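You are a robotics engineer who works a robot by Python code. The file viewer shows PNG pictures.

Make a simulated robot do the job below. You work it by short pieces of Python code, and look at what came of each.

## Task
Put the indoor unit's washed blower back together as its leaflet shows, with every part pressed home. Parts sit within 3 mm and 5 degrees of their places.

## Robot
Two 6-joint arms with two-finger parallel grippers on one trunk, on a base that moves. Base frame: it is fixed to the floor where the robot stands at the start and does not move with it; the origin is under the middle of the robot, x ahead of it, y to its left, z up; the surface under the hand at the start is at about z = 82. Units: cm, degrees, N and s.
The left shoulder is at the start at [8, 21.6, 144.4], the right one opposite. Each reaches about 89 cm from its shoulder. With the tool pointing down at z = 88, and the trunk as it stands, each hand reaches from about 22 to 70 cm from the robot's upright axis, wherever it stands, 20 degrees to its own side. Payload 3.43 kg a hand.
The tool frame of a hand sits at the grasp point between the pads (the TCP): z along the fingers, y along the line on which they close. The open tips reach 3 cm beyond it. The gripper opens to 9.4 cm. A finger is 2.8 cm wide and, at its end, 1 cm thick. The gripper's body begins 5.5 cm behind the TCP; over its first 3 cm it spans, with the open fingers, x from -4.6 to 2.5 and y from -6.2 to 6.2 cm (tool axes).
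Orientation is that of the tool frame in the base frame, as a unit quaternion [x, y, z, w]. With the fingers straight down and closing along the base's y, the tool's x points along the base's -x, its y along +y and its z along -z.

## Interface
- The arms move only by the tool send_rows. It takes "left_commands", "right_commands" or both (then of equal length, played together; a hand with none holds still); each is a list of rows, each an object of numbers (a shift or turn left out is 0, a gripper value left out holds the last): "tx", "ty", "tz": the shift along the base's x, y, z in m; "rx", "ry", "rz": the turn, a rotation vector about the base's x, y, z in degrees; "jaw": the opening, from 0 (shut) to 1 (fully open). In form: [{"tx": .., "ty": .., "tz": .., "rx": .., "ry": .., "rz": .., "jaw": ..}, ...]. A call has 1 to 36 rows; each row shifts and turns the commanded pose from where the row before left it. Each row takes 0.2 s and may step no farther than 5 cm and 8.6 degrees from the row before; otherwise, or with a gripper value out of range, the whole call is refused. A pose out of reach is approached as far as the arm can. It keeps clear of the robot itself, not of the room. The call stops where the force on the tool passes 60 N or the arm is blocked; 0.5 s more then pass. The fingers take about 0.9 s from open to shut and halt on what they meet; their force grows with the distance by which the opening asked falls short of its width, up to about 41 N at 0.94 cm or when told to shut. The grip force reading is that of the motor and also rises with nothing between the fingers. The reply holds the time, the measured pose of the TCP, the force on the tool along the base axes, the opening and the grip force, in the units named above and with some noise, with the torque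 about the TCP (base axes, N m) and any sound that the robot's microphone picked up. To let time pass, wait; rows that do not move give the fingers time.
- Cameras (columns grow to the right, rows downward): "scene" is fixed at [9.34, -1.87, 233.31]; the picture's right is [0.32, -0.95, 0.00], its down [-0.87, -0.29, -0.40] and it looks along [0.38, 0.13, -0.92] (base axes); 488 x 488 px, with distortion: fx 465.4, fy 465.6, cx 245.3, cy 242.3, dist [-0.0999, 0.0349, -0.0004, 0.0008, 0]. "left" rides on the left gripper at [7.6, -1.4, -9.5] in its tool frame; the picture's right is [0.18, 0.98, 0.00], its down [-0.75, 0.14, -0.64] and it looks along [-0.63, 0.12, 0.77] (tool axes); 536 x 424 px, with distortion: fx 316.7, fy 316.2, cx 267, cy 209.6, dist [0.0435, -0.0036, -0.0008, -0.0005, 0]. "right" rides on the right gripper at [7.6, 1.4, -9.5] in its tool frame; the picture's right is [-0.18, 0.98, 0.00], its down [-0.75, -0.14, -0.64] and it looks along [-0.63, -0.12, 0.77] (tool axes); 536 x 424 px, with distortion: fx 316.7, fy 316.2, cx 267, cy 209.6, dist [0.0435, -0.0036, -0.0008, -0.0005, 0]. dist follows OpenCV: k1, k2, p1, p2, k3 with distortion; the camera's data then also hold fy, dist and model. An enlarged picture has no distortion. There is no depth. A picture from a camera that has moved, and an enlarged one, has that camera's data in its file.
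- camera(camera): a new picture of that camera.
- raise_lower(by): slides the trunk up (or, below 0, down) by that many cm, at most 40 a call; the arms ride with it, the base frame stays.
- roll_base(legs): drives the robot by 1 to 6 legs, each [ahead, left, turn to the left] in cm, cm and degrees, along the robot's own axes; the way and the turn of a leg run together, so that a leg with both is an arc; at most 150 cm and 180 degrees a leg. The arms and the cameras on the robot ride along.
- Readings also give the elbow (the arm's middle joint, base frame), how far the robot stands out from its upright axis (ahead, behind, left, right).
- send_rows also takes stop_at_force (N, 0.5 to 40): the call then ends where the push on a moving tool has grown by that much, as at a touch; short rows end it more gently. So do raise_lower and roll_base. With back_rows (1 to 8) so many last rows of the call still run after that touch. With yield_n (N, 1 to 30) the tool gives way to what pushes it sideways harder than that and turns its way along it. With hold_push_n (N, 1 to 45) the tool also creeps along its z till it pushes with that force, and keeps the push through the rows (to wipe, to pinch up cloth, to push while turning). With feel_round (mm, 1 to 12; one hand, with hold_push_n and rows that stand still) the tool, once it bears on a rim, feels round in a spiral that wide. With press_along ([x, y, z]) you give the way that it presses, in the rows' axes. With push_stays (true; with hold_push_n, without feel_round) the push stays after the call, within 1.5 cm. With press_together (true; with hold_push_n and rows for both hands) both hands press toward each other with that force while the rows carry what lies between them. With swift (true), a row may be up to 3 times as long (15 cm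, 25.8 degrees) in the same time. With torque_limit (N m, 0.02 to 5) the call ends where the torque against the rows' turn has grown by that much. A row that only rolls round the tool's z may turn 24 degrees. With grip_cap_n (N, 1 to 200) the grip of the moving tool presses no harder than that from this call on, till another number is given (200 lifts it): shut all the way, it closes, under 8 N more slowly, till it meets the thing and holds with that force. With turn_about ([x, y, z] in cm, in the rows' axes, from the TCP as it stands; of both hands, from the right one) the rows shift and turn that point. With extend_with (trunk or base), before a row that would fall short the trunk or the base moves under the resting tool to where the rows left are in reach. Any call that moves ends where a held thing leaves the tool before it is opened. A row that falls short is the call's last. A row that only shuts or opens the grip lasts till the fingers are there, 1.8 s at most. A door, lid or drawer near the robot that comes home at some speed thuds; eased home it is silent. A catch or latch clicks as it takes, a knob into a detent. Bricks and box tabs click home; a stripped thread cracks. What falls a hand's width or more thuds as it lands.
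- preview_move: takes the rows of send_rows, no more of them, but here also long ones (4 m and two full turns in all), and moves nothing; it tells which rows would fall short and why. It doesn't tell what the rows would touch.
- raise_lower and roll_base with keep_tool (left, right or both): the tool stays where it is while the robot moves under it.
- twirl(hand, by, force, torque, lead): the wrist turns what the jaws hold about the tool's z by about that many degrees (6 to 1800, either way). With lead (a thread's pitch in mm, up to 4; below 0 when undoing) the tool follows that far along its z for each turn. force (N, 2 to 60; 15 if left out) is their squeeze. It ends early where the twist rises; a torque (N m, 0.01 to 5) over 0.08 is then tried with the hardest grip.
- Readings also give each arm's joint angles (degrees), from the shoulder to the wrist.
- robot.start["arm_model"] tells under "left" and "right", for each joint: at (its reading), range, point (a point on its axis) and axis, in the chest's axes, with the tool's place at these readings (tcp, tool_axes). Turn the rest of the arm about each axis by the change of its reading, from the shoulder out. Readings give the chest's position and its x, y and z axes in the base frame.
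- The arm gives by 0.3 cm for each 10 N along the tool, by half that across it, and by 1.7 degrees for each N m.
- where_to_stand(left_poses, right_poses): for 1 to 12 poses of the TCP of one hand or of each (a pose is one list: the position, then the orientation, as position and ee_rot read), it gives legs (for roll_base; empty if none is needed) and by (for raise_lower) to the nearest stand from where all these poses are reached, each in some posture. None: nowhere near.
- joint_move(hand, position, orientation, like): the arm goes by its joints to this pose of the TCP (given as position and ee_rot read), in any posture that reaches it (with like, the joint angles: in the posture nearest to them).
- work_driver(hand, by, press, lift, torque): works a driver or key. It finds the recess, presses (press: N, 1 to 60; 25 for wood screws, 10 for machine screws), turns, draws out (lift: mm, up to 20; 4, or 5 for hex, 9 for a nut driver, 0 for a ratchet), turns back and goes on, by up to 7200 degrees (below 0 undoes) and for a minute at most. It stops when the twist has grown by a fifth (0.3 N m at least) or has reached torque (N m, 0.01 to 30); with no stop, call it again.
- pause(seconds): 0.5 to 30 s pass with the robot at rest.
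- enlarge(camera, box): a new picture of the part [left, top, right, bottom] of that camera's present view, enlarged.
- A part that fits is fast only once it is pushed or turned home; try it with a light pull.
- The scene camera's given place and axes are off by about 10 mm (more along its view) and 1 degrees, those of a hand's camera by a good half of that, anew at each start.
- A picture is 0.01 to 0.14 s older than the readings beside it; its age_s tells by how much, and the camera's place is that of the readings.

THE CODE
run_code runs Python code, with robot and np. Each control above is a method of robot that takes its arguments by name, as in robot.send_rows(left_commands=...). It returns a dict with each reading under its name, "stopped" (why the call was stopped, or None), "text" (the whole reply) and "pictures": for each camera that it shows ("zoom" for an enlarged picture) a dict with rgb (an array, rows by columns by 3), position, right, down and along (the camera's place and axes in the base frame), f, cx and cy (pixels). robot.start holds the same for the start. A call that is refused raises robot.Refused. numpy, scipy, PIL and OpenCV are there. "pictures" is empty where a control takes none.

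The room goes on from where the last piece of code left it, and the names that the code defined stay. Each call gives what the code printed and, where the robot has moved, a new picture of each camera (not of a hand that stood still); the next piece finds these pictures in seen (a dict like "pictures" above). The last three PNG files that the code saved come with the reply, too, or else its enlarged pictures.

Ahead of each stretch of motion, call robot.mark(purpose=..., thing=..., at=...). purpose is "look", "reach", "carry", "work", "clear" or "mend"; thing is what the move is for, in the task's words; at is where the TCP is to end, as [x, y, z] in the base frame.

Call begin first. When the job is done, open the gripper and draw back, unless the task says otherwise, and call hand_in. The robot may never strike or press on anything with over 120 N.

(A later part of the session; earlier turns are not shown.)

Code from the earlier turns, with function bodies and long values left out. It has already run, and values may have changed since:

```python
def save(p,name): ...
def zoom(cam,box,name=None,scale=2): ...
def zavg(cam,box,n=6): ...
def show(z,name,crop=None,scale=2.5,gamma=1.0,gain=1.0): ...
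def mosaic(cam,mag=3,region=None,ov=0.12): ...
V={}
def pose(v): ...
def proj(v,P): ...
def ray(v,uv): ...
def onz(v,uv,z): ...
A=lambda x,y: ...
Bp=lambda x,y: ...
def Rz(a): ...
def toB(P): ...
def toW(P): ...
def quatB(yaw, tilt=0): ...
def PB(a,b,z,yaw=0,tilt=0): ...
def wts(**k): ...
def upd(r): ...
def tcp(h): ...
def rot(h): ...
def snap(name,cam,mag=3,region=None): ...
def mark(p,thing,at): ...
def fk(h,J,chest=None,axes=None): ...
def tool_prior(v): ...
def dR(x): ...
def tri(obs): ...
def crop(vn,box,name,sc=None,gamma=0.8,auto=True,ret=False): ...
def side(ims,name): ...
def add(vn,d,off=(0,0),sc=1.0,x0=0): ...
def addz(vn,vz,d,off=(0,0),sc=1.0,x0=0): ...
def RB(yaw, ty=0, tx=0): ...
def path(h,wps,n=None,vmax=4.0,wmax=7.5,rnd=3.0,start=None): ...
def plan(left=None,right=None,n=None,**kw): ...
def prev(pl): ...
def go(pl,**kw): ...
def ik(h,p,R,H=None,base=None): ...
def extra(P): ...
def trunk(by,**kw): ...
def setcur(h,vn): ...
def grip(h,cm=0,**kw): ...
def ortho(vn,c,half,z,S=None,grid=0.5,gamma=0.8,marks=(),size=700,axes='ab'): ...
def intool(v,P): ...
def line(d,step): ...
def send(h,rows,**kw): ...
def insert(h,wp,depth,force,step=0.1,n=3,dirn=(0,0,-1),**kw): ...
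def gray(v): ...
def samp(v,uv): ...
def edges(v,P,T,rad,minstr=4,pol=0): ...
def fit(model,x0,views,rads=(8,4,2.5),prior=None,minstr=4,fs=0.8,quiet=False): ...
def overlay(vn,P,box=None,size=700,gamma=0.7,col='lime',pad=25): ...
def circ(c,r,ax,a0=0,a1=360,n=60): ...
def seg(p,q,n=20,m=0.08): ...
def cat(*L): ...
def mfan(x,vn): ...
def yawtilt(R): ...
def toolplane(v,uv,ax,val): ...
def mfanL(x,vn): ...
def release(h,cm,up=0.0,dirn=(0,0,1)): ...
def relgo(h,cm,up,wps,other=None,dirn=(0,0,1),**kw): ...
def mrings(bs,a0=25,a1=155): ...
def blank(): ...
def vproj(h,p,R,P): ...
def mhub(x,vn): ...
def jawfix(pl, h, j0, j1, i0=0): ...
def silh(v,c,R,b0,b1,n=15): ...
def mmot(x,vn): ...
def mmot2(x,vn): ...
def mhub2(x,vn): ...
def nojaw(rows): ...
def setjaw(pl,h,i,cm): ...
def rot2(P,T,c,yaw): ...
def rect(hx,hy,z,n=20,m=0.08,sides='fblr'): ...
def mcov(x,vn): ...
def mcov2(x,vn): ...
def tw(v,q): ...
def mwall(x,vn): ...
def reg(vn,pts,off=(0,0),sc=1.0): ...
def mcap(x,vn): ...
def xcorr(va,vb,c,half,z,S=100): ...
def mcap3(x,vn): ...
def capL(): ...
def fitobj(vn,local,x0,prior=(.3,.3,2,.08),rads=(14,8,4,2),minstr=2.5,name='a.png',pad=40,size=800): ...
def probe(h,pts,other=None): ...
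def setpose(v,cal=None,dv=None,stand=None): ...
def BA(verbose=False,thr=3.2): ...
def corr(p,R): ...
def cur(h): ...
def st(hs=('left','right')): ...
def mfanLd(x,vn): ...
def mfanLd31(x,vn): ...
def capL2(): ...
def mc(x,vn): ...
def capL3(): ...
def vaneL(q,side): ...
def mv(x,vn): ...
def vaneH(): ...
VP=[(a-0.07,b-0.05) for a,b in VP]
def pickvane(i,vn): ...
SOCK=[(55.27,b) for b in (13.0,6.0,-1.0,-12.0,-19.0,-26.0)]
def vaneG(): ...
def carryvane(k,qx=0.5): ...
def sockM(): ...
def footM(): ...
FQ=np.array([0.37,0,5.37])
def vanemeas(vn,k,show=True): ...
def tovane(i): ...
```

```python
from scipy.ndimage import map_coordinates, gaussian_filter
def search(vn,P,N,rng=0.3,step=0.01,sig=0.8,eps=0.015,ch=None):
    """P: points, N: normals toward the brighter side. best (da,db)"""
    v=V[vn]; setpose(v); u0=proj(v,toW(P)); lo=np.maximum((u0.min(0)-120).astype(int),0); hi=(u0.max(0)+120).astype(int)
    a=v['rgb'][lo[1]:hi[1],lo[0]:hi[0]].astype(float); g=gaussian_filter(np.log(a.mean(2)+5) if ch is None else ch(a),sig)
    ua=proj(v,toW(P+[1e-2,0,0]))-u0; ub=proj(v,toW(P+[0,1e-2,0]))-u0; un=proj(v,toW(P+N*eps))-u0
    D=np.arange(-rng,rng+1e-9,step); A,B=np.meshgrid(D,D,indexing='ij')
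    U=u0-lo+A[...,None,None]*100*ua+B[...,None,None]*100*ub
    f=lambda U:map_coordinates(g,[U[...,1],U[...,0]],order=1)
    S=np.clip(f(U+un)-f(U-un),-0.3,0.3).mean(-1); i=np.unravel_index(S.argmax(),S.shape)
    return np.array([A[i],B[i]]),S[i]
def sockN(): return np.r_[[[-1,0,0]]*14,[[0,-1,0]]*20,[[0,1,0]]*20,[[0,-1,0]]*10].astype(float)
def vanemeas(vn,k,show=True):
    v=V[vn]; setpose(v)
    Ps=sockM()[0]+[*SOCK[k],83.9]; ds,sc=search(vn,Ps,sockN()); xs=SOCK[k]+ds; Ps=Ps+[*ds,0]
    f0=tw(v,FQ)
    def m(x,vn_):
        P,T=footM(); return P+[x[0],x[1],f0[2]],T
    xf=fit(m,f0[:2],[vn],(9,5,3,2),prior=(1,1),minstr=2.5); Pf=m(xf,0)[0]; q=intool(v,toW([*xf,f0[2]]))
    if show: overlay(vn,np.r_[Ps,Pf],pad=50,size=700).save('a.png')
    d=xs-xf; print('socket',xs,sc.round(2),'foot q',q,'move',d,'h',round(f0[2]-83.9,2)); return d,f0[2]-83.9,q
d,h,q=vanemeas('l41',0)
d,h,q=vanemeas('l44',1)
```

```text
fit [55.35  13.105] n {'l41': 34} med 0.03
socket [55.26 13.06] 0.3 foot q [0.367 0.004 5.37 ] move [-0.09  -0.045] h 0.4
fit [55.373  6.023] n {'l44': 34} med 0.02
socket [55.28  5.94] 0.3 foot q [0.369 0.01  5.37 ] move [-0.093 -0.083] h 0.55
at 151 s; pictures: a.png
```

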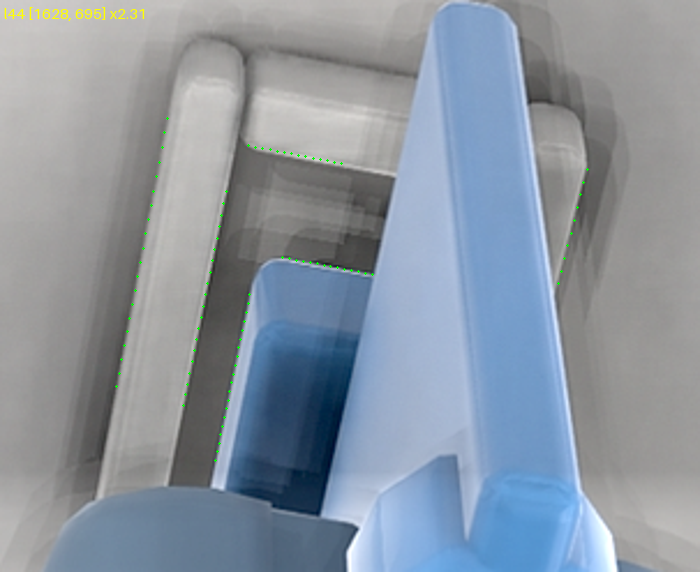

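```python
def seatvane(vn,d,h):
    setcur('left',vn); p=cur('left')[0]
    tg=p+[d[0],d[1],-max(h-0.22,0.05)]
    mark('work','vane',[tg[0],tg[1],88.7])
    r=insert('left',dict(p=tg),1.5,16,step=0.15,n=2); return r
r=seatvane('l44',d,h)
v=snap('l45','left',6,[240,70,330,200]); crop('l45',(1560,520,2000,1000),'a.png',sc=1.5)
```

```text
t 154.1 H 145.66
  left [55.72  5.95 88.76] yaw,tilt [ 0.19 -0.11  0.02] w 0.17 g 41.2 F [-2.3  1.6  1.3] M [-0.02  0.03  0.  ] J [-20.6, -9.5, 0.0, 105.9, 0.0, -96.6, 21.3]
  >> heard: snap
  >> stopped in row 13 (left hand): the force on the tool changed by as much as was asked; the commanded pose now lies on the row's line, as far along as the tool got
l45 cam in tool [ 7.69  -1.447 -9.366]
a.png l45 off (1560, 520) sc 1.5
at 154 s; pictures: scene, left, a.png
```

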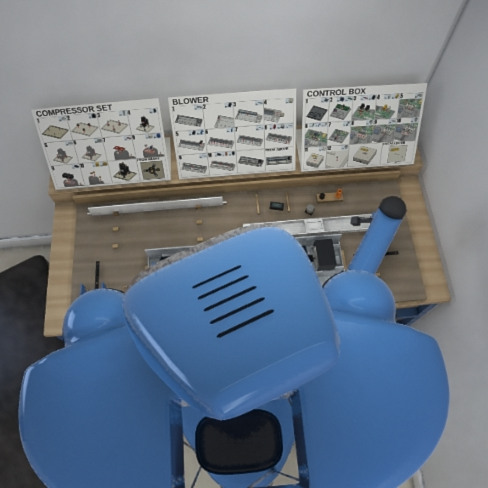

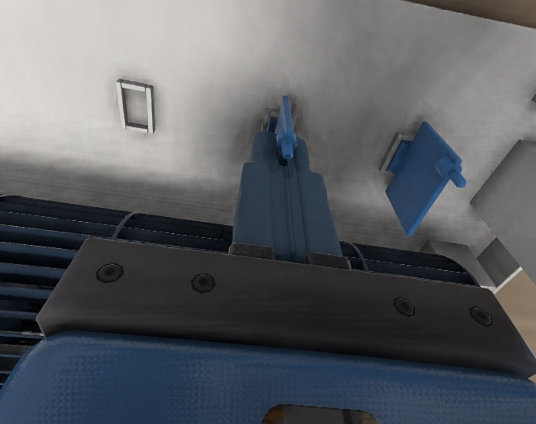

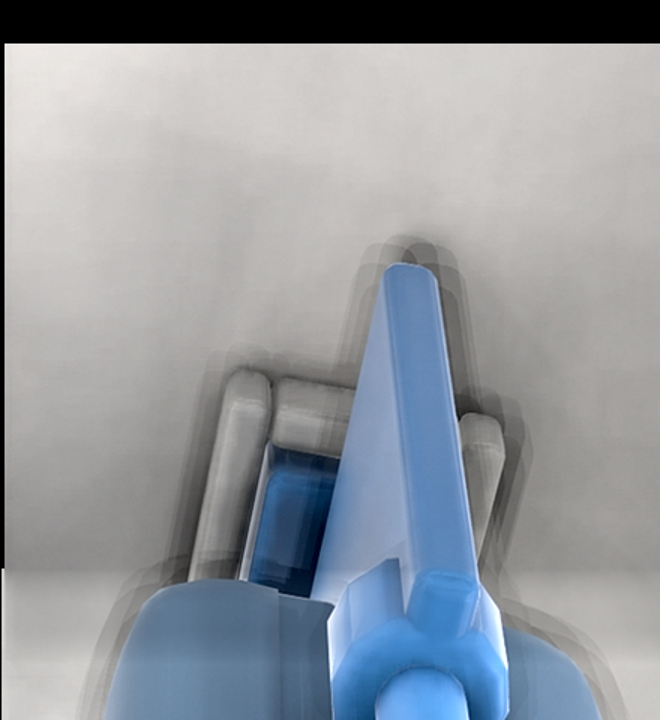

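```python
if tovane(1):
    v=snap('l46','left',3,[180,0,380,230])
    x,q=fitobj('l46',vaneH(),[*VP[1],0,87.37],prior=(.3,.3,1,.06),rads=(12,6,3,2),pad=90,size=600)
```

```text
t 155.0 H 145.59
  left [55.8   6.03 88.76] yaw,tilt [ 0.19 -0.11  0.02] w 2.38 g 0.0 F [-1.1  0.3  0.4] M [0.02 0.04 0.01] J [-20.6, -9.4, 0.0, 105.8, 0.0, -96.5, 21.2]
preview 14 rows: every row is in reach
t 158.2 H 145.59
  left [60.38 37.6  91.54] yaw,tilt [ 0.19 -0.02 -0.11] w 2.38 g 0.0 F [-0.1  0.   0.5] M [ 0.02  0.02 -0.01] J [33.5, 4.4, 0.0, 96.1, -0.1, -100.5, -32.8]
l46 cam in tool [ 7.772 -1.513 -9.434]
fit [59.78  37.525  0.539 87.529] n {'l46': 115} med 0.38
 in tool [ 0.557 -0.055  4.   ] tool [60.34  37.581 91.529] [ 0.114 -0.049 -0.005]
at 158 s; pictures: scene, left, a.png
```

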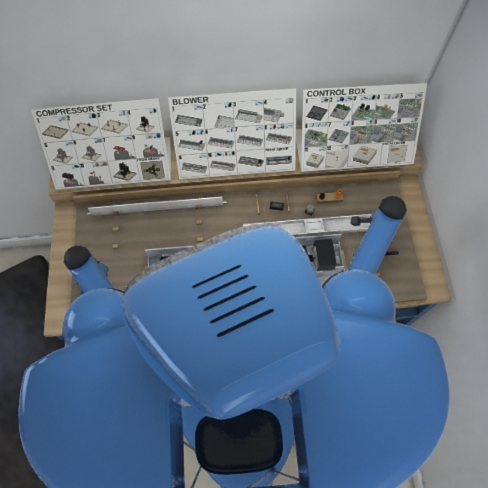

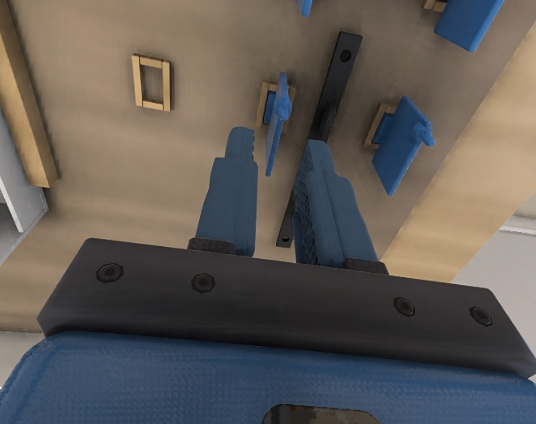

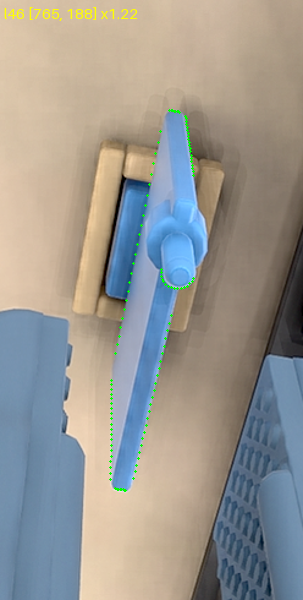

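```python
v=snap('l46b','left',3)
x=pickvane(1,'l46')
if carryvane(2,0.40):
    v=snap('l47','left',6,[240,70,330,200])
    d,h,q=vanemeas('l47',2)
```

```text
l46b cam in tool [ 7.772 -1.513 -9.434]
fit [59.78  37.525  0.539 87.529] n {'l46': 115} med 0.38
 in tool [ 0.557 -0.055  4.   ] tool [60.34  37.581 91.529] [ 0.114 -0.049 -0.005]
t 159.2 H 145.59
  left [60.26 37.44 88.46] yaw,tilt [ 0.19 -0.02 -0.11] w 2.38 g 0.1 F [-0.8 -0.5  0. ] M [ 0.01 -0.03  0.  ] J [33.4, 4.2, 0.0, 91.0, -0.1, -95.3, -32.7]
t 159.9 H 145.59
  left [60.28 37.43 88.44] yaw,tilt [-0.28 -0.09  0.14] w 0.18 g 40.9 F [ 0.2 -0.2 -0.3] M [-0.    0.01 -0.01] J [33.4, 4.2, 0.0, 91.0, -0.1, -95.2, -33.2]
preview 17 rows: every row is in reach
t 163.7 H 145.59
  left [55.49 -1.25 89.96] yaw,tilt [ 0.19  0.22 -0.05] w 0.17 g 40.6 F [-0.4  0.3  0.2] M [0.02 0.   0.02] J [-32.6, -4.8, 0.0, 103.4, 0.0, -98.3, 33.2]
l47 cam in tool [ 7.676 -1.429 -9.329]
fit [55.167 -1.269] n {'l47': 33} med 0.03
socket [55.2  -1.08] 0.19 foot q [ 0.328 -0.001  5.37 ] move [0.033 0.189] h 0.66
at 164 s; pictures: scene, left, a.png
```

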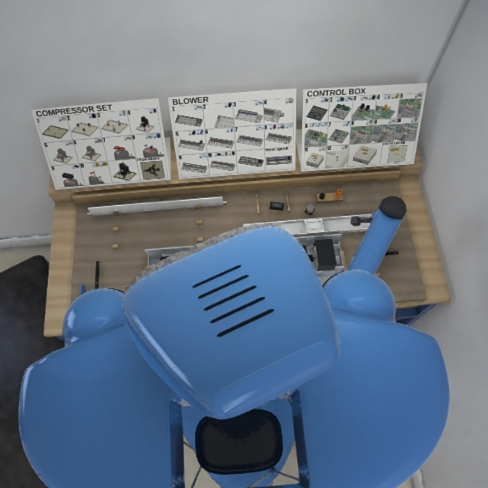

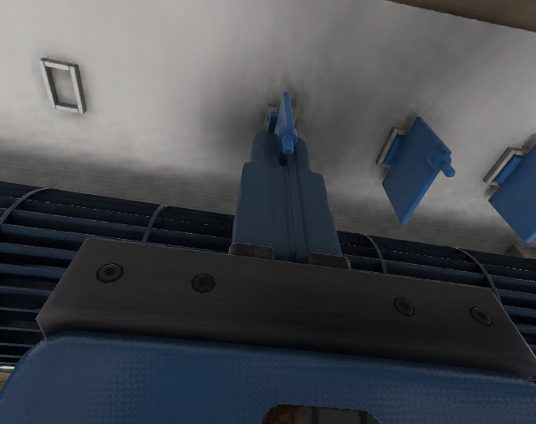

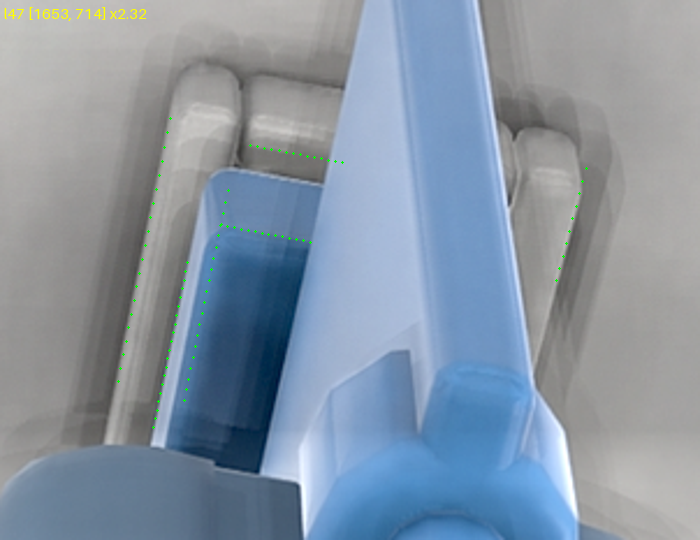

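```python
ims=[ortho(vn,(54.7,SOCK[k][1]),(1.4,1.1),83.9,S=260,grid=0.1*5,marks=[(55.27-.95,SOCK[k][1]-.55),(55.27-1.2,SOCK[k][1]-.8),(55.27-1.2,SOCK[k][1]+.8)]) for vn,k in (('l41',0),('l44',1),('l47',2))]
side(ims,'a.png')
side([crop(vn,(1640,600,1960,1120),None,1.6,ret=True) for vn in ('l41','l44','l47')],'b.png')
```

```text
at 164 s; pictures: a.png, b.png
```

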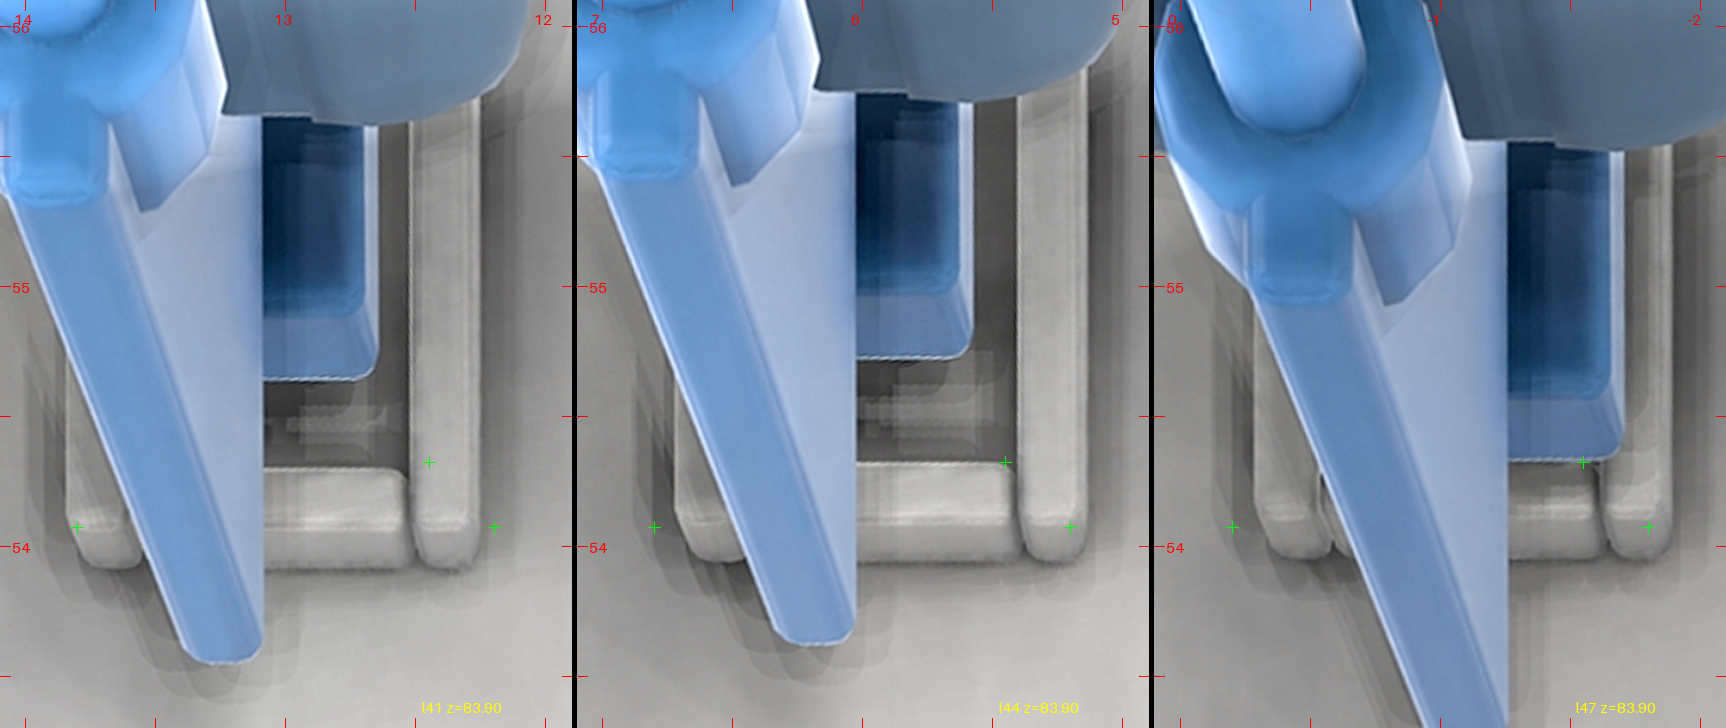

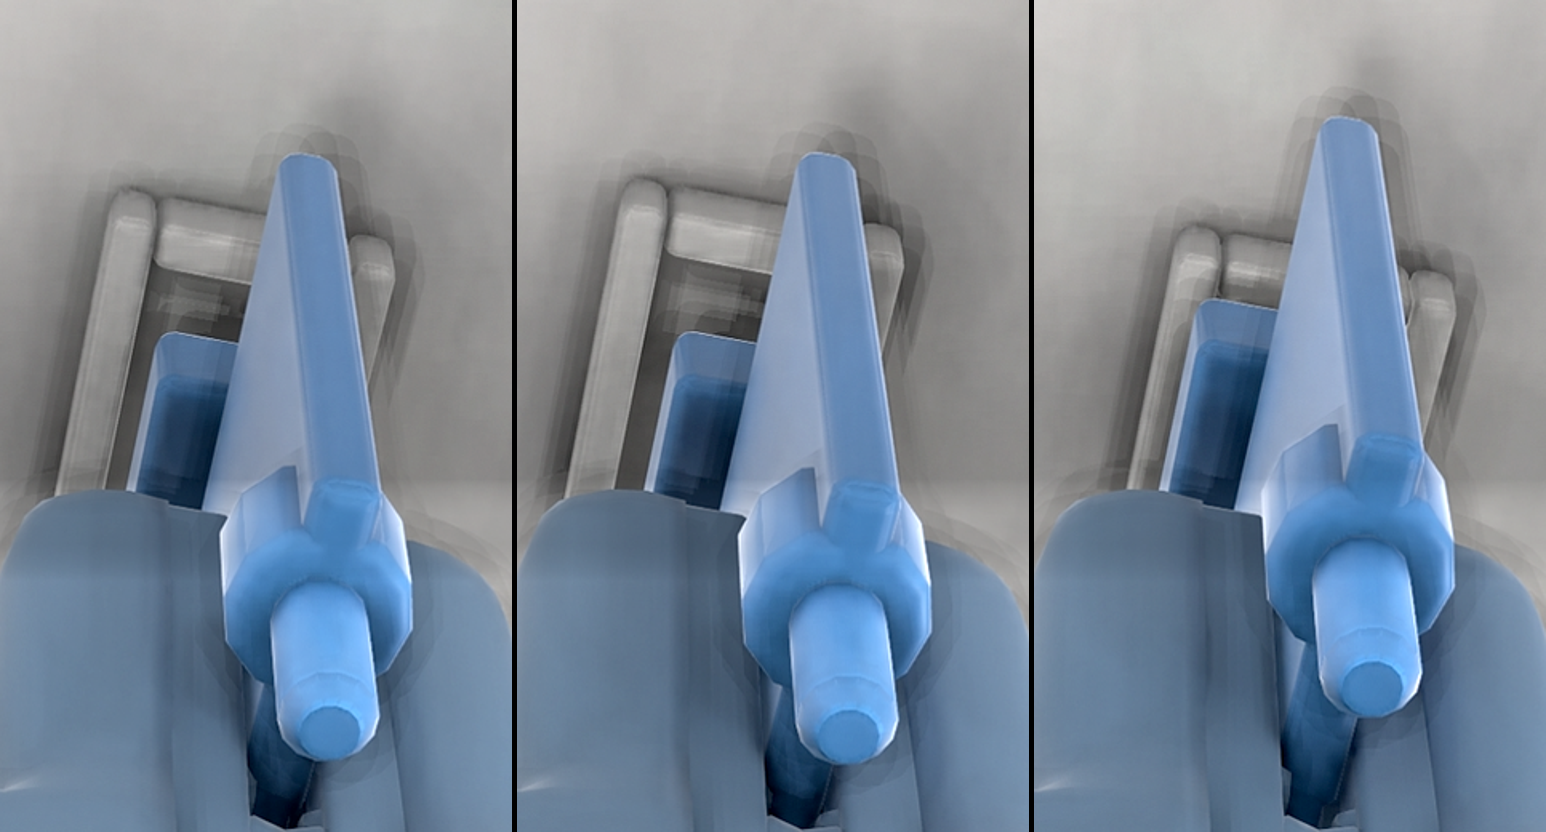

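```python
def sockP():
    P=np.r_[seg([-1.1,-0.8,-0.05],[0.0,-0.8,-0.05],20)[0],seg([-1.15,0.8,-0.05],[-0.7,0.8,-0.05],10)[0],seg([-1.13,-0.75,-0.57],[-1.13,-0.1,-0.57],20)[0],seg([-0.95,-0.5,-0.05],[-0.95,-0.1,-0.05],10,.05)[0]]
    N=np.r_[[[0,1,0]]*20,[[0,-1,0]]*10,[[1,0,0]]*20,[[-1,0,0]]*10].astype(float); return P,N
blue=lambda a:np.log(a[...,2]+5)-np.log(a[...,0]+5)
def vanemeas(vn,k,show=True,qz=5.37):
    v=V[vn]; setpose(v)
    P,N=sockP(); Ps=P+[*SOCK[k],83.9]; ds,sc=search(vn,Ps,N,rng=0.2); xs=SOCK[k]+ds; Ps=Ps+[*ds,0]
    f0=tw(v,[0.42,0,qz]); Pf=footM()[0]+f0; Nf=np.r_[[[1,0,0]]*14,[[0,1,0]]*20].astype(float)
    df,sf=search(vn,Pf,Nf,rng=0.25,ch=lambda a:np.clip(blue(a),0,0.35)); xf=f0[:2]+df; Pf=Pf+[*df,0]; q=intool(v,toW([*xf,f0[2]]))
    if show: overlay(vn,np.r_[Ps,Pf],pad=50,size=700).save('a.png')
    d=xs-xf; print('socket',xs,sc.round(2),'foot q',q,sf.round(2),'move',d,'h',round(f0[2]-83.9,2)); return d,f0[2]-83.9,q
for vn,k in (('l41',0),('l44',1),('l47',2)): d,h,q=vanemeas(vn,k)
```

```text
socket [55.27 13.06] 0.26 foot q [ 0.37 -0.    5.37] 0.22 move [-0.077 -0.041] h 0.4
socket [55.29  5.94] 0.26 foot q [ 0.37 -0.    5.37] 0.21 move [-0.082 -0.073] h 0.55
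socket [55.32 -1.08] 0.21 foot q [0.55 0.   5.37] 0.23 move [0.376 0.188] h 0.66
at 164 s; pictures: a.png
```

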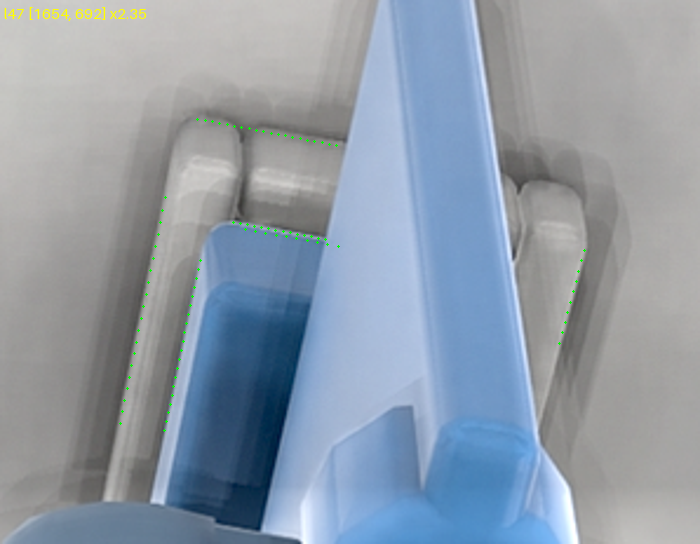

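```python
setcur('left','l47'); p=cur('left')[0]; tg=p+[0.35,0.19,-0.25]
go(plan(left=[dict(p=tg)]))
v=snap('l48','left',6,[240,70,330,200]); d,h,q=vanemeas('l48',2)
```

```text
t 164.4 H 145.59
  left [56.01 -0.84 89.43] yaw,tilt [ 0.06  0.22 -0.05] w 0.17 g 40.7 F [ 0.5 -0.2 -1. ] M [ 0.    0.01 -0.02] J [-31.6, -4.5, 0.0, 102.6, 0.0, -97.9, 32.2]
l48 cam in tool [ 7.614 -1.441 -9.589]
socket [55.32 -1.03] 0.26 foot q [ 0.55  -0.01   5.369] 0.21 move [-0.164 -0.159] h 0.18
at 164 s; pictures: scene, left, a.png
```

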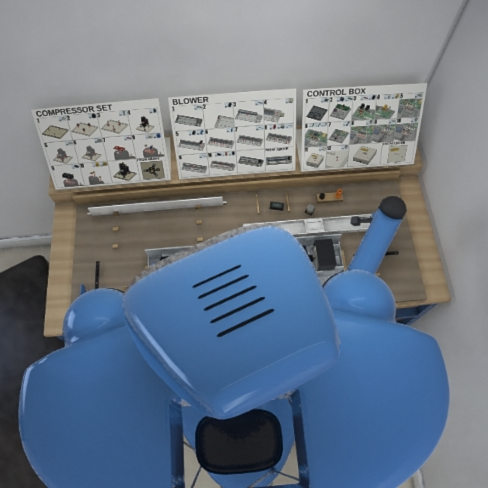

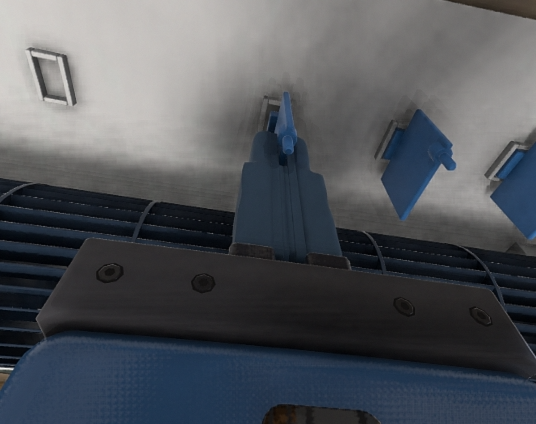

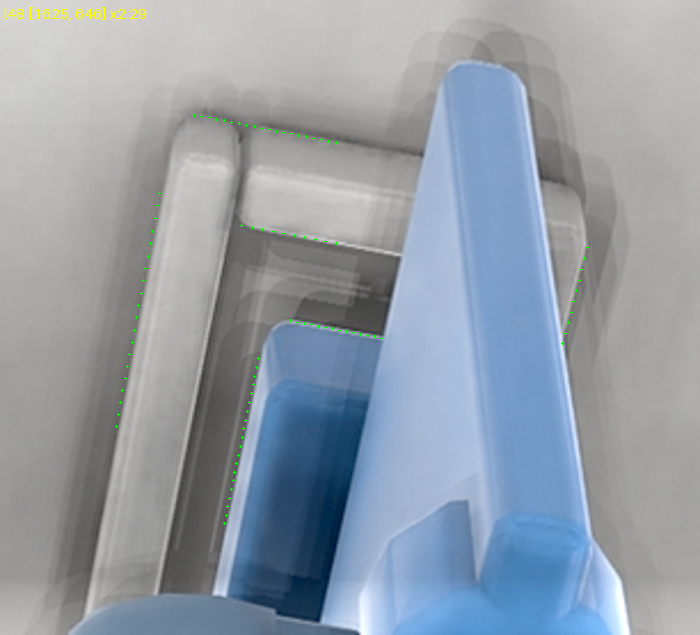

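```python
r=send('left',line([d[0],d[1],0],0.3)+[{}])
v=snap('l49','left',6,[240,70,330,200]); d,h,q=vanemeas('l49',2)
```

```text
t 164.9 H 145.59
  left [55.83 -0.84 89.83] yaw,tilt [ 0.19  0.22 -0.05] w 0.17 g 40.8 F [ 0.4  0.5 -0.9] M [-0.04  0.01 -0.02] J [-31.9, -4.7, 0.0, 103.0, -0.1, -98.0, 32.6]
l49 cam in tool [ 7.603 -1.605 -9.278]
socket [55.38 -0.96] 0.25 foot q [0.56  0.    5.369] 0.21 move [ 0.075 -0.07 ] h 0.52
at 165 s; pictures: scene, a.png
```

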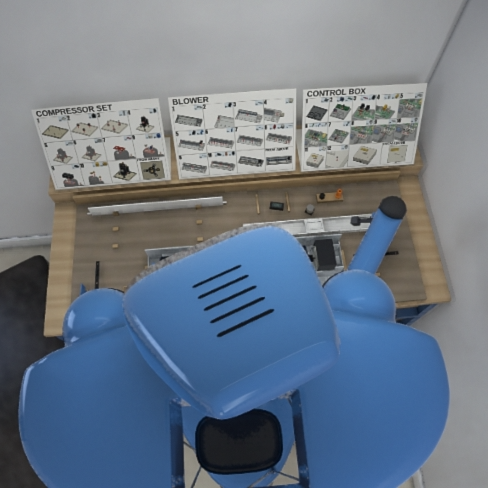

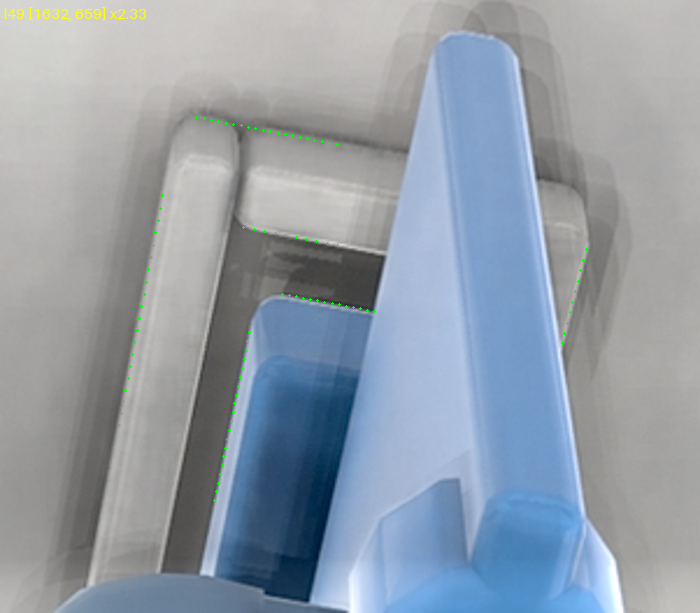

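```python
def sock3(vn,k,xs,inner=True):
    E=[seg([-1.1,-0.8,-0.05],[-0.2,-0.8,-0.05],24),seg([-1.15,0.8,-0.05],[-0.8,0.8,-0.05],24),seg([-0.95,-0.5,-0.05],[-0.95,-0.15,-0.05],14,.05)]
    P,T=cat(*E)
    return fit(lambda x,_:(P+x,T),[*xs,83.9],[vn],(2.5,1.5,1.5),prior=(1,1,1),minstr=1.5,quiet=True)
for vn,k in (('l41',0),('l42',0),('l44',1),('l45',1),('l47',2),('l48',2),('l49',2)):
    v=V[vn]; setpose(v); P,N=sockP(); ds,sc=search(vn,P+[*SOCK[k],83.9],N,rng=0.2); x=sock3(vn,k,SOCK[k]+ds)
    print(vn,x,'in tool',intool(v,toW(x)),'T',toB(v['Tp']))
```

```text
l41 [55.281 13.059 83.874] in tool [ 0.436 -0.041  5.798] T [55.719 13.104 89.671]
l42 [55.345 12.962 83.914] in tool [ 0.385 -0.012  4.875] T [55.722 12.972 88.789]
l44 [55.318  5.945 83.831] in tool [ 0.42  -0.069  5.988] T [55.775  6.014 89.817]
l45 [55.287  5.936 83.93 ] in tool [ 0.413 -0.016  4.807] T [55.707  5.945 88.737]
l47 [55.245 -1.097 84.019] in tool [0.251 0.172 5.908] T [55.474 -1.258 89.927]
l48 [55.396 -1.007 83.714] in tool [ 0.64  -0.146  5.734] T [56.012 -0.847 89.45 ]
l49 [55.338 -0.973 84.014] in tool [ 0.53  -0.082  5.773] T [55.834 -0.878 89.79 ]
at 165 s; pictures: none, as the robot has not moved
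```

```python
def vanemeas(vn,k,show=True,qz=5.44):
    v=V[vn]; setpose(v)
    P,N=sockP(); ds,sc=search(vn,P+[*SOCK[k],83.9],N,rng=0.2); x=sock3(vn,k,SOCK[k]+ds); qs=intool(v,toW(x)); Ps=P+x
    f0=tw(v,[0.42,0,qz]); Pf=footM()[0]+f0; Nf=np.r_[[[1,0,0]]*14,[[0,1,0]]*20].astype(float)
    df,sf=search(vn,Pf,Nf,rng=0.25,ch=lambda a:np.clip(blue(a),0,0.35)); xf=f0[:2]+df; Pf=Pf+[*df,0]; q=intool(v,toW([*xf,f0[2]]))
    if show: overlay(vn,np.r_[Ps,Pf],pad=50,size=600).save('a.png')
    e=qs-q-[0.05,-0.015,0]; d=np.array([-e[0],e[1]]); print('socket q',qs,sc.round(2),'foot q',q,sf.round(2),'move',d,'h',round(e[2],2)); return d,e[2],q
def seatvane(d,h):
    p=cur('left')[0]; mark('work','vane',[p[0]+d[0],p[1]+d[1],88.7])
    return send('left',line([d[0],d[1],-max(h-0.25,0.05)],0.3)+line([0,0,-1.5],0.15)+[{},{}],stop_at_force=16)
for vn,k in (('l41',0),('l44',1),('l49',2)): d,h,q=vanemeas(vn,k,False)
r=seatvane(d,h)
v=snap('l50','left',6,[240,70,330,200]); crop('l50',(1560,520,2000,1000),'a.png',sc=1.5)
```

```text
socket q [ 0.436 -0.041  5.798] 0.26 foot q [0.34 0.01 5.44] 0.22 move [-0.046 -0.036] h 0.36
socket q [ 0.42  -0.069  5.988] 0.26 foot q [0.34  0.01  5.439] 0.22 move [-0.03  -0.064] h 0.55
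socket q [ 0.53  -0.082  5.773] 0.25 foot q [0.53  0.    5.439] 0.22 move [ 0.05  -0.067] h 0.33
t 167.8 H 145.57
  left [55.78 -1.03 88.89] yaw,tilt [ 0.19  0.11 -0.02] w 0.17 g 40.6 F [2.5 0.7 1.2] M [ 0.05  0.01 -0.02] J [-32.0, -4.4, 0.0, 101.3, 0.0, -96.8, 32.6]
  >> heard: snap
  >> stopped in row 12 (left hand): the force on the tool changed by as much as was asked; the commanded pose now lies on the row's line, as far along as the tool got
l50 cam in tool [ 7.534 -1.388 -9.444]
a.png l50 off (1560, 520) sc 1.5
at 168 s; pictures: scene, left, a.png
```

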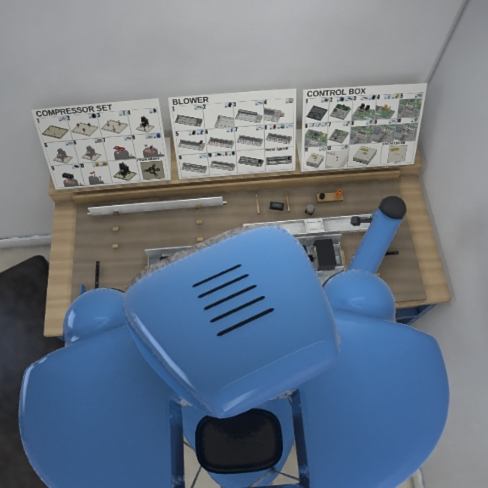

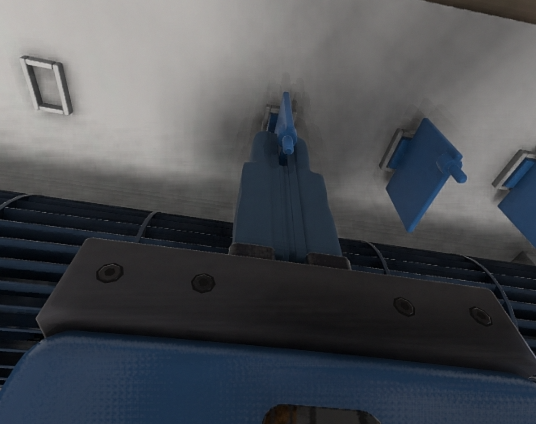

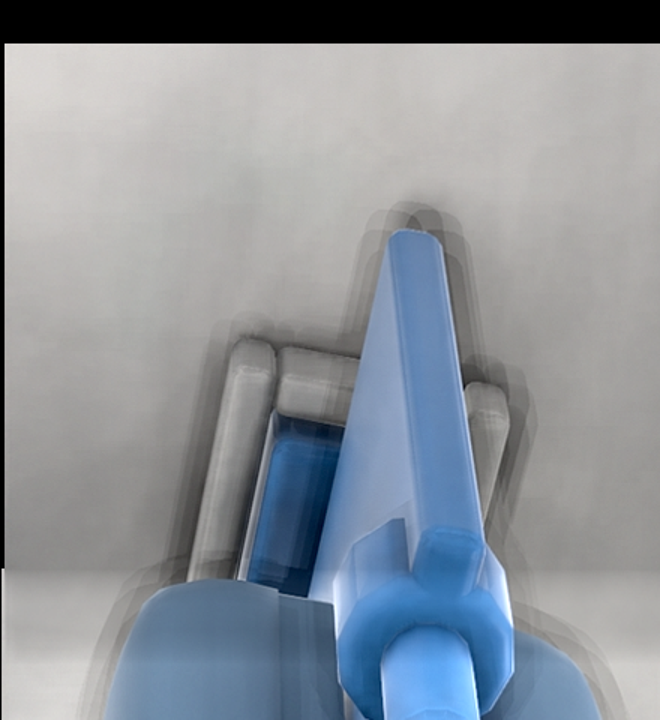

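```python
if tovane(4):
    v=snap('l51','left',3,[180,0,380,230])
    x,q=fitobj('l51',vaneH(),[*VP[4],0,87.37],prior=(.3,.3,1,.06),rads=(12,6,3,2),pad=90,size=500)
```

```text
t 168.5 H 145.59
  left [55.91 -1.04 88.8 ] yaw,tilt [ 0.19  0.11 -0.02] w 2.39 g 0.1 F [0.3 1.  0.6] M [-0.02  0.02  0.  ] J [-32.1, -4.4, 0.0, 101.2, 0.0, -96.7, 32.7]
preview 16 rows: every row is in reach
t 172.1 H 145.59
  left [52.68 37.53 91.71] yaw,tilt [ 0.19  0.11 -0.02] w 2.39 g 0.0 F [-0.2  0.5 -0.4] M [-0.01  0.    0.  ] J [40.8, -5.2, 0.0, 107.1, 0.1, -101.8, -40.2]
l51 cam in tool [ 7.663 -1.428 -9.304]
fit [52.113 37.506  0.609 87.466] n {'l51': 118} med 0.4
 in tool [ 0.56  -0.018  4.207] tool [52.664 37.526 91.673] [ 0.123  0.126 -0.026]
at 172 s; pictures: scene, left, a.png
```

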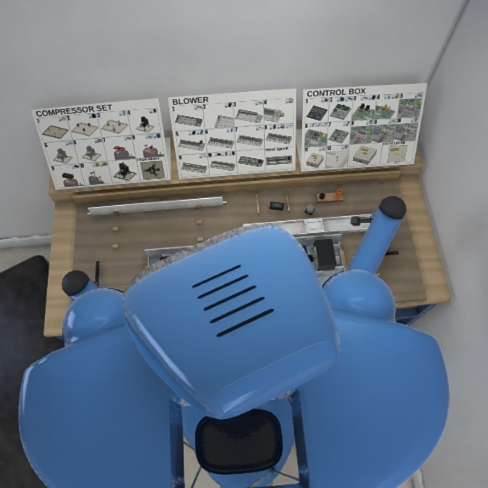

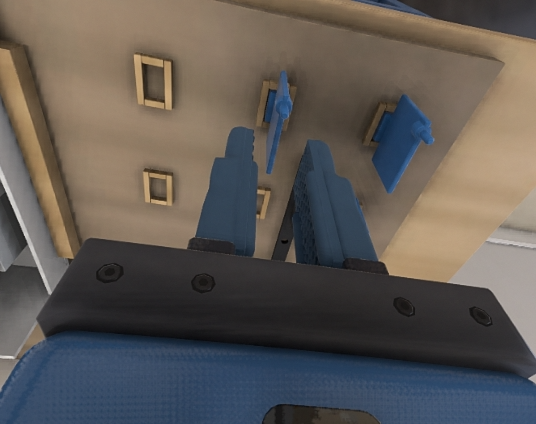

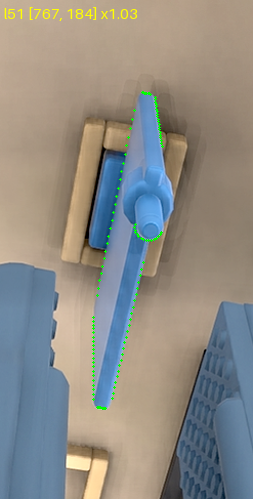

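```python
def carryvane(i,k):
    p0=cur('left')[0]; tg=p0+[SOCK[k][0]-VP[i][0]+0.07,SOCK[k][1]-VP[i][1],1.35]
    pl=plan(left=[dict(p=[p0[0],p0[1],96.8],r=3),dict(p=[tg[0],13.0,97.6],r=6),dict(p=[tg[0],tg[1],95.0],r=3.5),dict(p=tg,yaw=0,ty=0,tx=0)],vmax=4.2)
    pl['left'][0].append({})
    r=prev(pl)
    if 'short' not in r['text']:
        mark('carry','vane',tg-[0,0,1.1]); go(pl); return True
x=pickvane(4,'l51')
if carryvane(4,3):
    v=snap('l52','left',6,[240,70,330,200])
    d,h,q=vanemeas('l52',3)
```

```text
fit [52.113 37.506  0.609 87.466] n {'l51': 118} med 0.4
 in tool [ 0.56  -0.018  4.207] tool [52.664 37.526 91.673] [ 0.123  0.126 -0.026]
t 173.1 H 145.59
  left [52.71 37.39 88.48] yaw,tilt [-0.17  0.    0.  ] w 2.39 g 0.0 F [ 0.7  0.5 -0.5] M [0.01 0.   0.02] J [40.9, -5.4, 0.0, 101.6, 0.1, -96.2, -40.8]
t 173.9 H 145.59
  left [52.74 37.39 88.51] yaw,tilt [-0.17  0.    0.  ] w 0.2 g 40.8 F [ 0.   0.1 -0.1] M [ 0.   -0.01  0.02] J [40.9, -5.4, 0.0, 101.6, 0.0, -96.2, -40.7]
preview 21 rows: every row is in reach
t 178.3 H 145.59
  left [ 55.75 -12.11  89.71] yaw,tilt [-0.17 -0.2   0.16] w 0.2 g 41.3 F [ 0.1  0.6 -1. ] M [ 0.01  0.   -0.02] J [-45.6, 6.7, 0.0, 90.1, 0.1, -96.9, 46.1]
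l52 cam in tool [ 7.716 -1.397 -9.527]
socket q [0.347 0.044 5.814] 0.27 foot q [0.42 0.01 5.44] 0.21 move [0.123 0.049] h 0.37
at 178 s; pictures: scene, left, a.png
```

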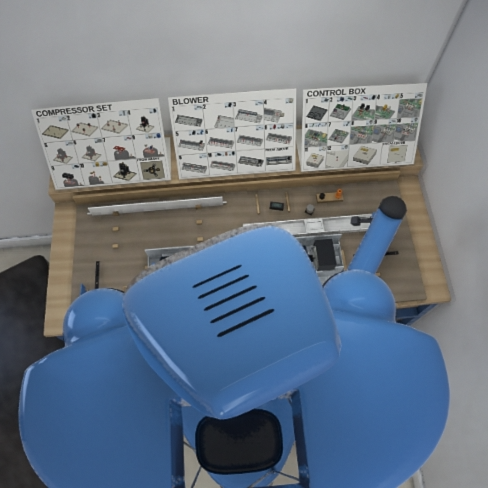

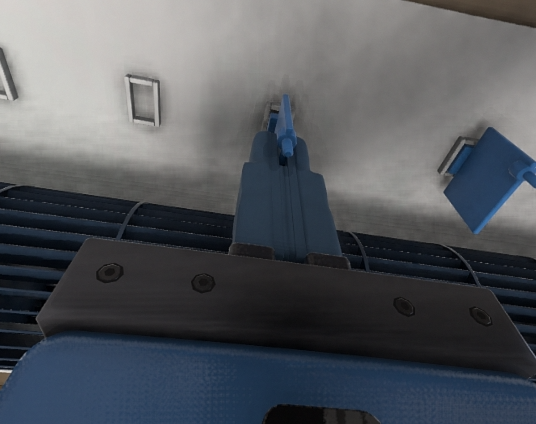

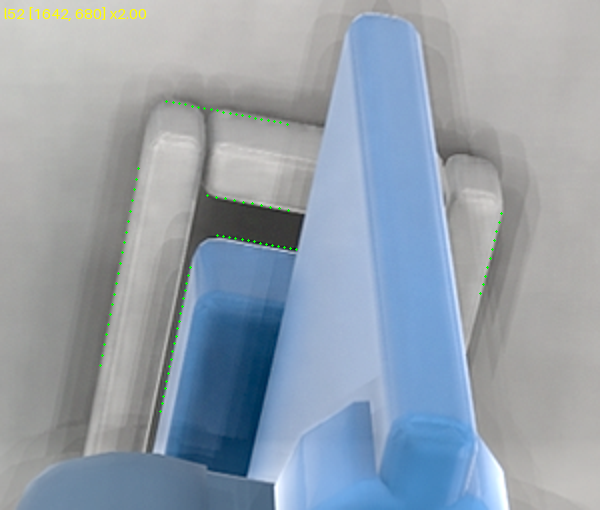

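```python
r=seatvane([0.10,0.04],h)
v=snap('l53','left',6,[240,70,330,200]); crop('l53',(1560,520,2000,1000),'a.png',sc=1.2)
```

```text
t 181.3 H 145.75
  left [ 55.76 -12.    88.82] yaw,tilt [-0.17 -0.22  0.05] w 0.2 g 40.9 F [-2.4 -0.   1. ] M [ 0.01  0.05 -0.02] J [-45.4, 6.8, 0.0, 88.4, 0.1, -95.3, 45.9]
  >> heard: snap
  >> stopped in row 12 (left hand): the force on the tool changed by as much as was asked; the commanded pose now lies on the row's line, as far along as the tool got
l53 cam in tool [ 7.585 -1.334 -9.482]
a.png l53 off (1560, 520) sc 1.2
at 181 s; pictures: scene, left, a.png
```

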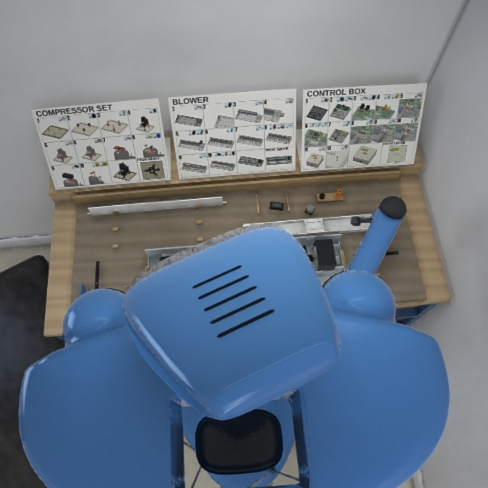

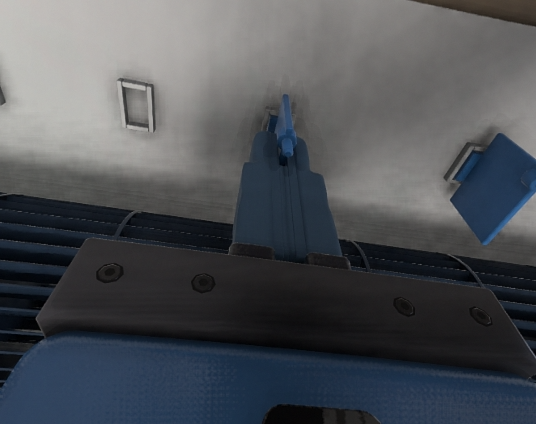

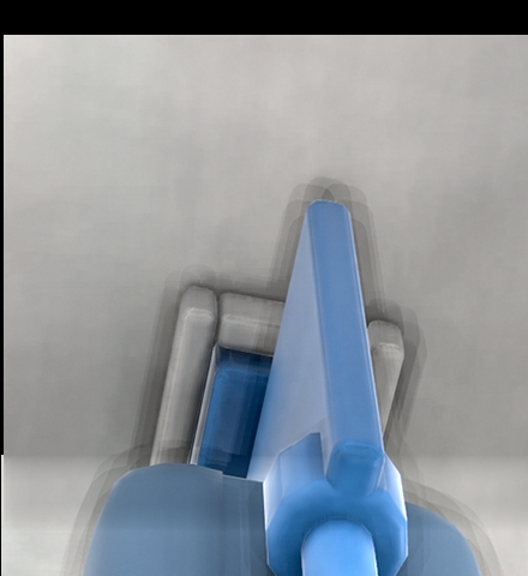

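```python
for b in (-19,-26):
    for z in (88.3,89.8,95):
        pl=plan(left=[dict(d=[0,0,6]),dict(p=[55.75,b,95]),dict(p=[55.75,b,z],yaw=0)]); print(b,z,end=' '); prev(pl)
if tovane(0):
    v=snap('l54','left',3)
    x,q=fitobj('l54',vaneH(),[*VP[0],0,87.37],prior=(.3,.3,1,.06),rads=(12,6,3,2),pad=90,size=500)
```

```text
-19 88.3 preview 7 rows: every row is in reach
-19 89.8 preview 7 rows: every row is in reach
-19 95 preview 6 rows: every row is in reach
-26 88.3 preview 10 rows: every row is in reach
-26 89.8 preview 10 rows: every row is in reach
-26 95 preview 8 rows: every row is in reach
t 182.0 H 145.67
  left [ 55.92 -11.99  88.73] yaw,tilt [-0.17 -0.22  0.05] w 2.37 g 0.0 F [-1.3 -0.   0.6] M [ 0.04 -0.02  0.03] J [-45.4, 6.9, 0.0, 88.2, 0.1, -95.2, 45.9]
preview 20 rows: every row is in reach
t 186.4 H 145.67
  left [60.1  44.68 91.61] yaw,tilt [-0.17 -0.22  0.05] w 2.37 g 0.1 F [ 0.6 -0.4  0.3] M [ 0.02  0.05 -0.02] J [41.5, 11.2, 0.0, 87.7, -0.1, -99.1, -41.0]
l54 cam in tool [ 7.553 -1.557 -9.442]
fit [59.556 44.524  0.52  87.393] n {'l54': 118} med 0.43
 in tool [ 0.543 -0.124  4.21 ] tool [60.113 44.651 91.601] [-0.029 -0.194 -0.032]
at 186 s; pictures: scene, left, a.png
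```

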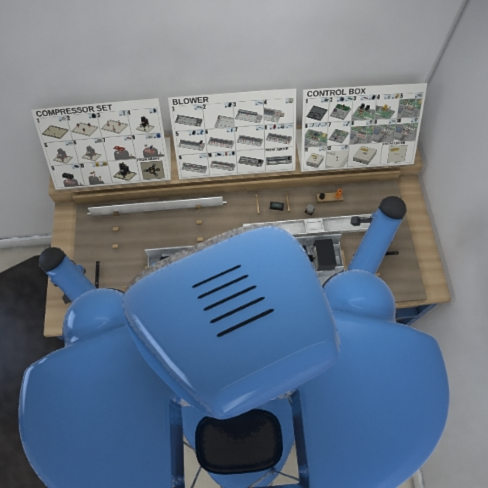

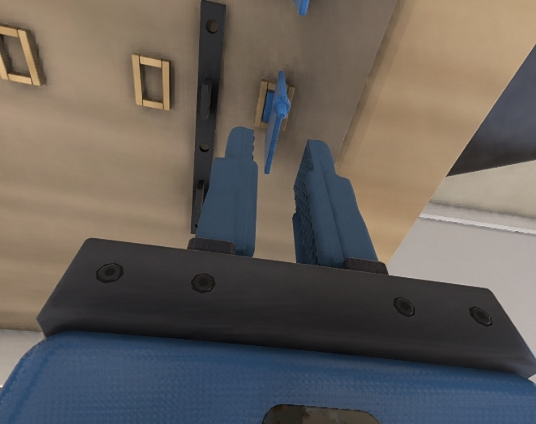

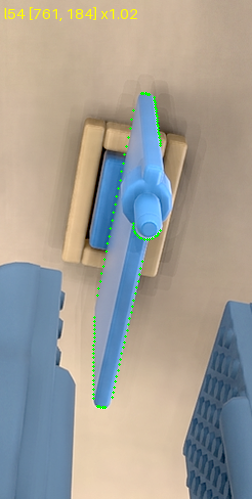

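```python
VP=[(a-0.07,b) for a,b in VP]
x=pickvane(0,'l54')
if carryvane(0,4):
    v=snap('l55','left',6,[240,70,330,200])
    d,h,q=vanemeas('l55',4)
```

```text
fit [59.554 44.524  0.523 87.395] n {'l54': 118} med 0.42
 in tool [ 0.544 -0.125  4.208] tool [60.113 44.651 91.601] [-0.029 -0.194 -0.032]
t 187.3 H 145.67
  left [60.12 44.33 88.52] yaw,tilt [ 0.06  0.2  -0.16] w 2.37 g 0.1 F [-0.  -0.5  0. ] M [ 0.   -0.01  0.02] J [41.5, 10.8, 0.0, 82.5, 0.2, -93.2, -41.0]
t 188.1 H 145.67
  left [60.   44.43 88.33] yaw,tilt [ 0.06  0.2  -0.16] w 0.18 g 41.3 F [-0.1  0.1  0. ] M [ 0.01 -0.    0.  ] J [41.6, 10.7, 0.0, 82.7, 0.2, -93.2, -41.0]
preview 24 rows: every row is in reach
t 193.1 H 145.67
  left [ 55.81 -19.19  89.81] yaw,tilt [0.19 0.16 0.2 ] w 0.19 g 41.7 F [-0.1  0.4  0. ] M [0.01 0.05 0.01] J [-51.8, 15.6, 0.0, 78.5, -0.2, -94.1, 52.4]
l55 cam in tool [ 7.641 -1.409 -9.376]
socket q [0.487 0.092 5.936] 0.28 foot q [0.34 0.01 5.44] 0.23 move [-0.097  0.097] h 0.5
at 193 s; pictures: scene, left, a.png
```

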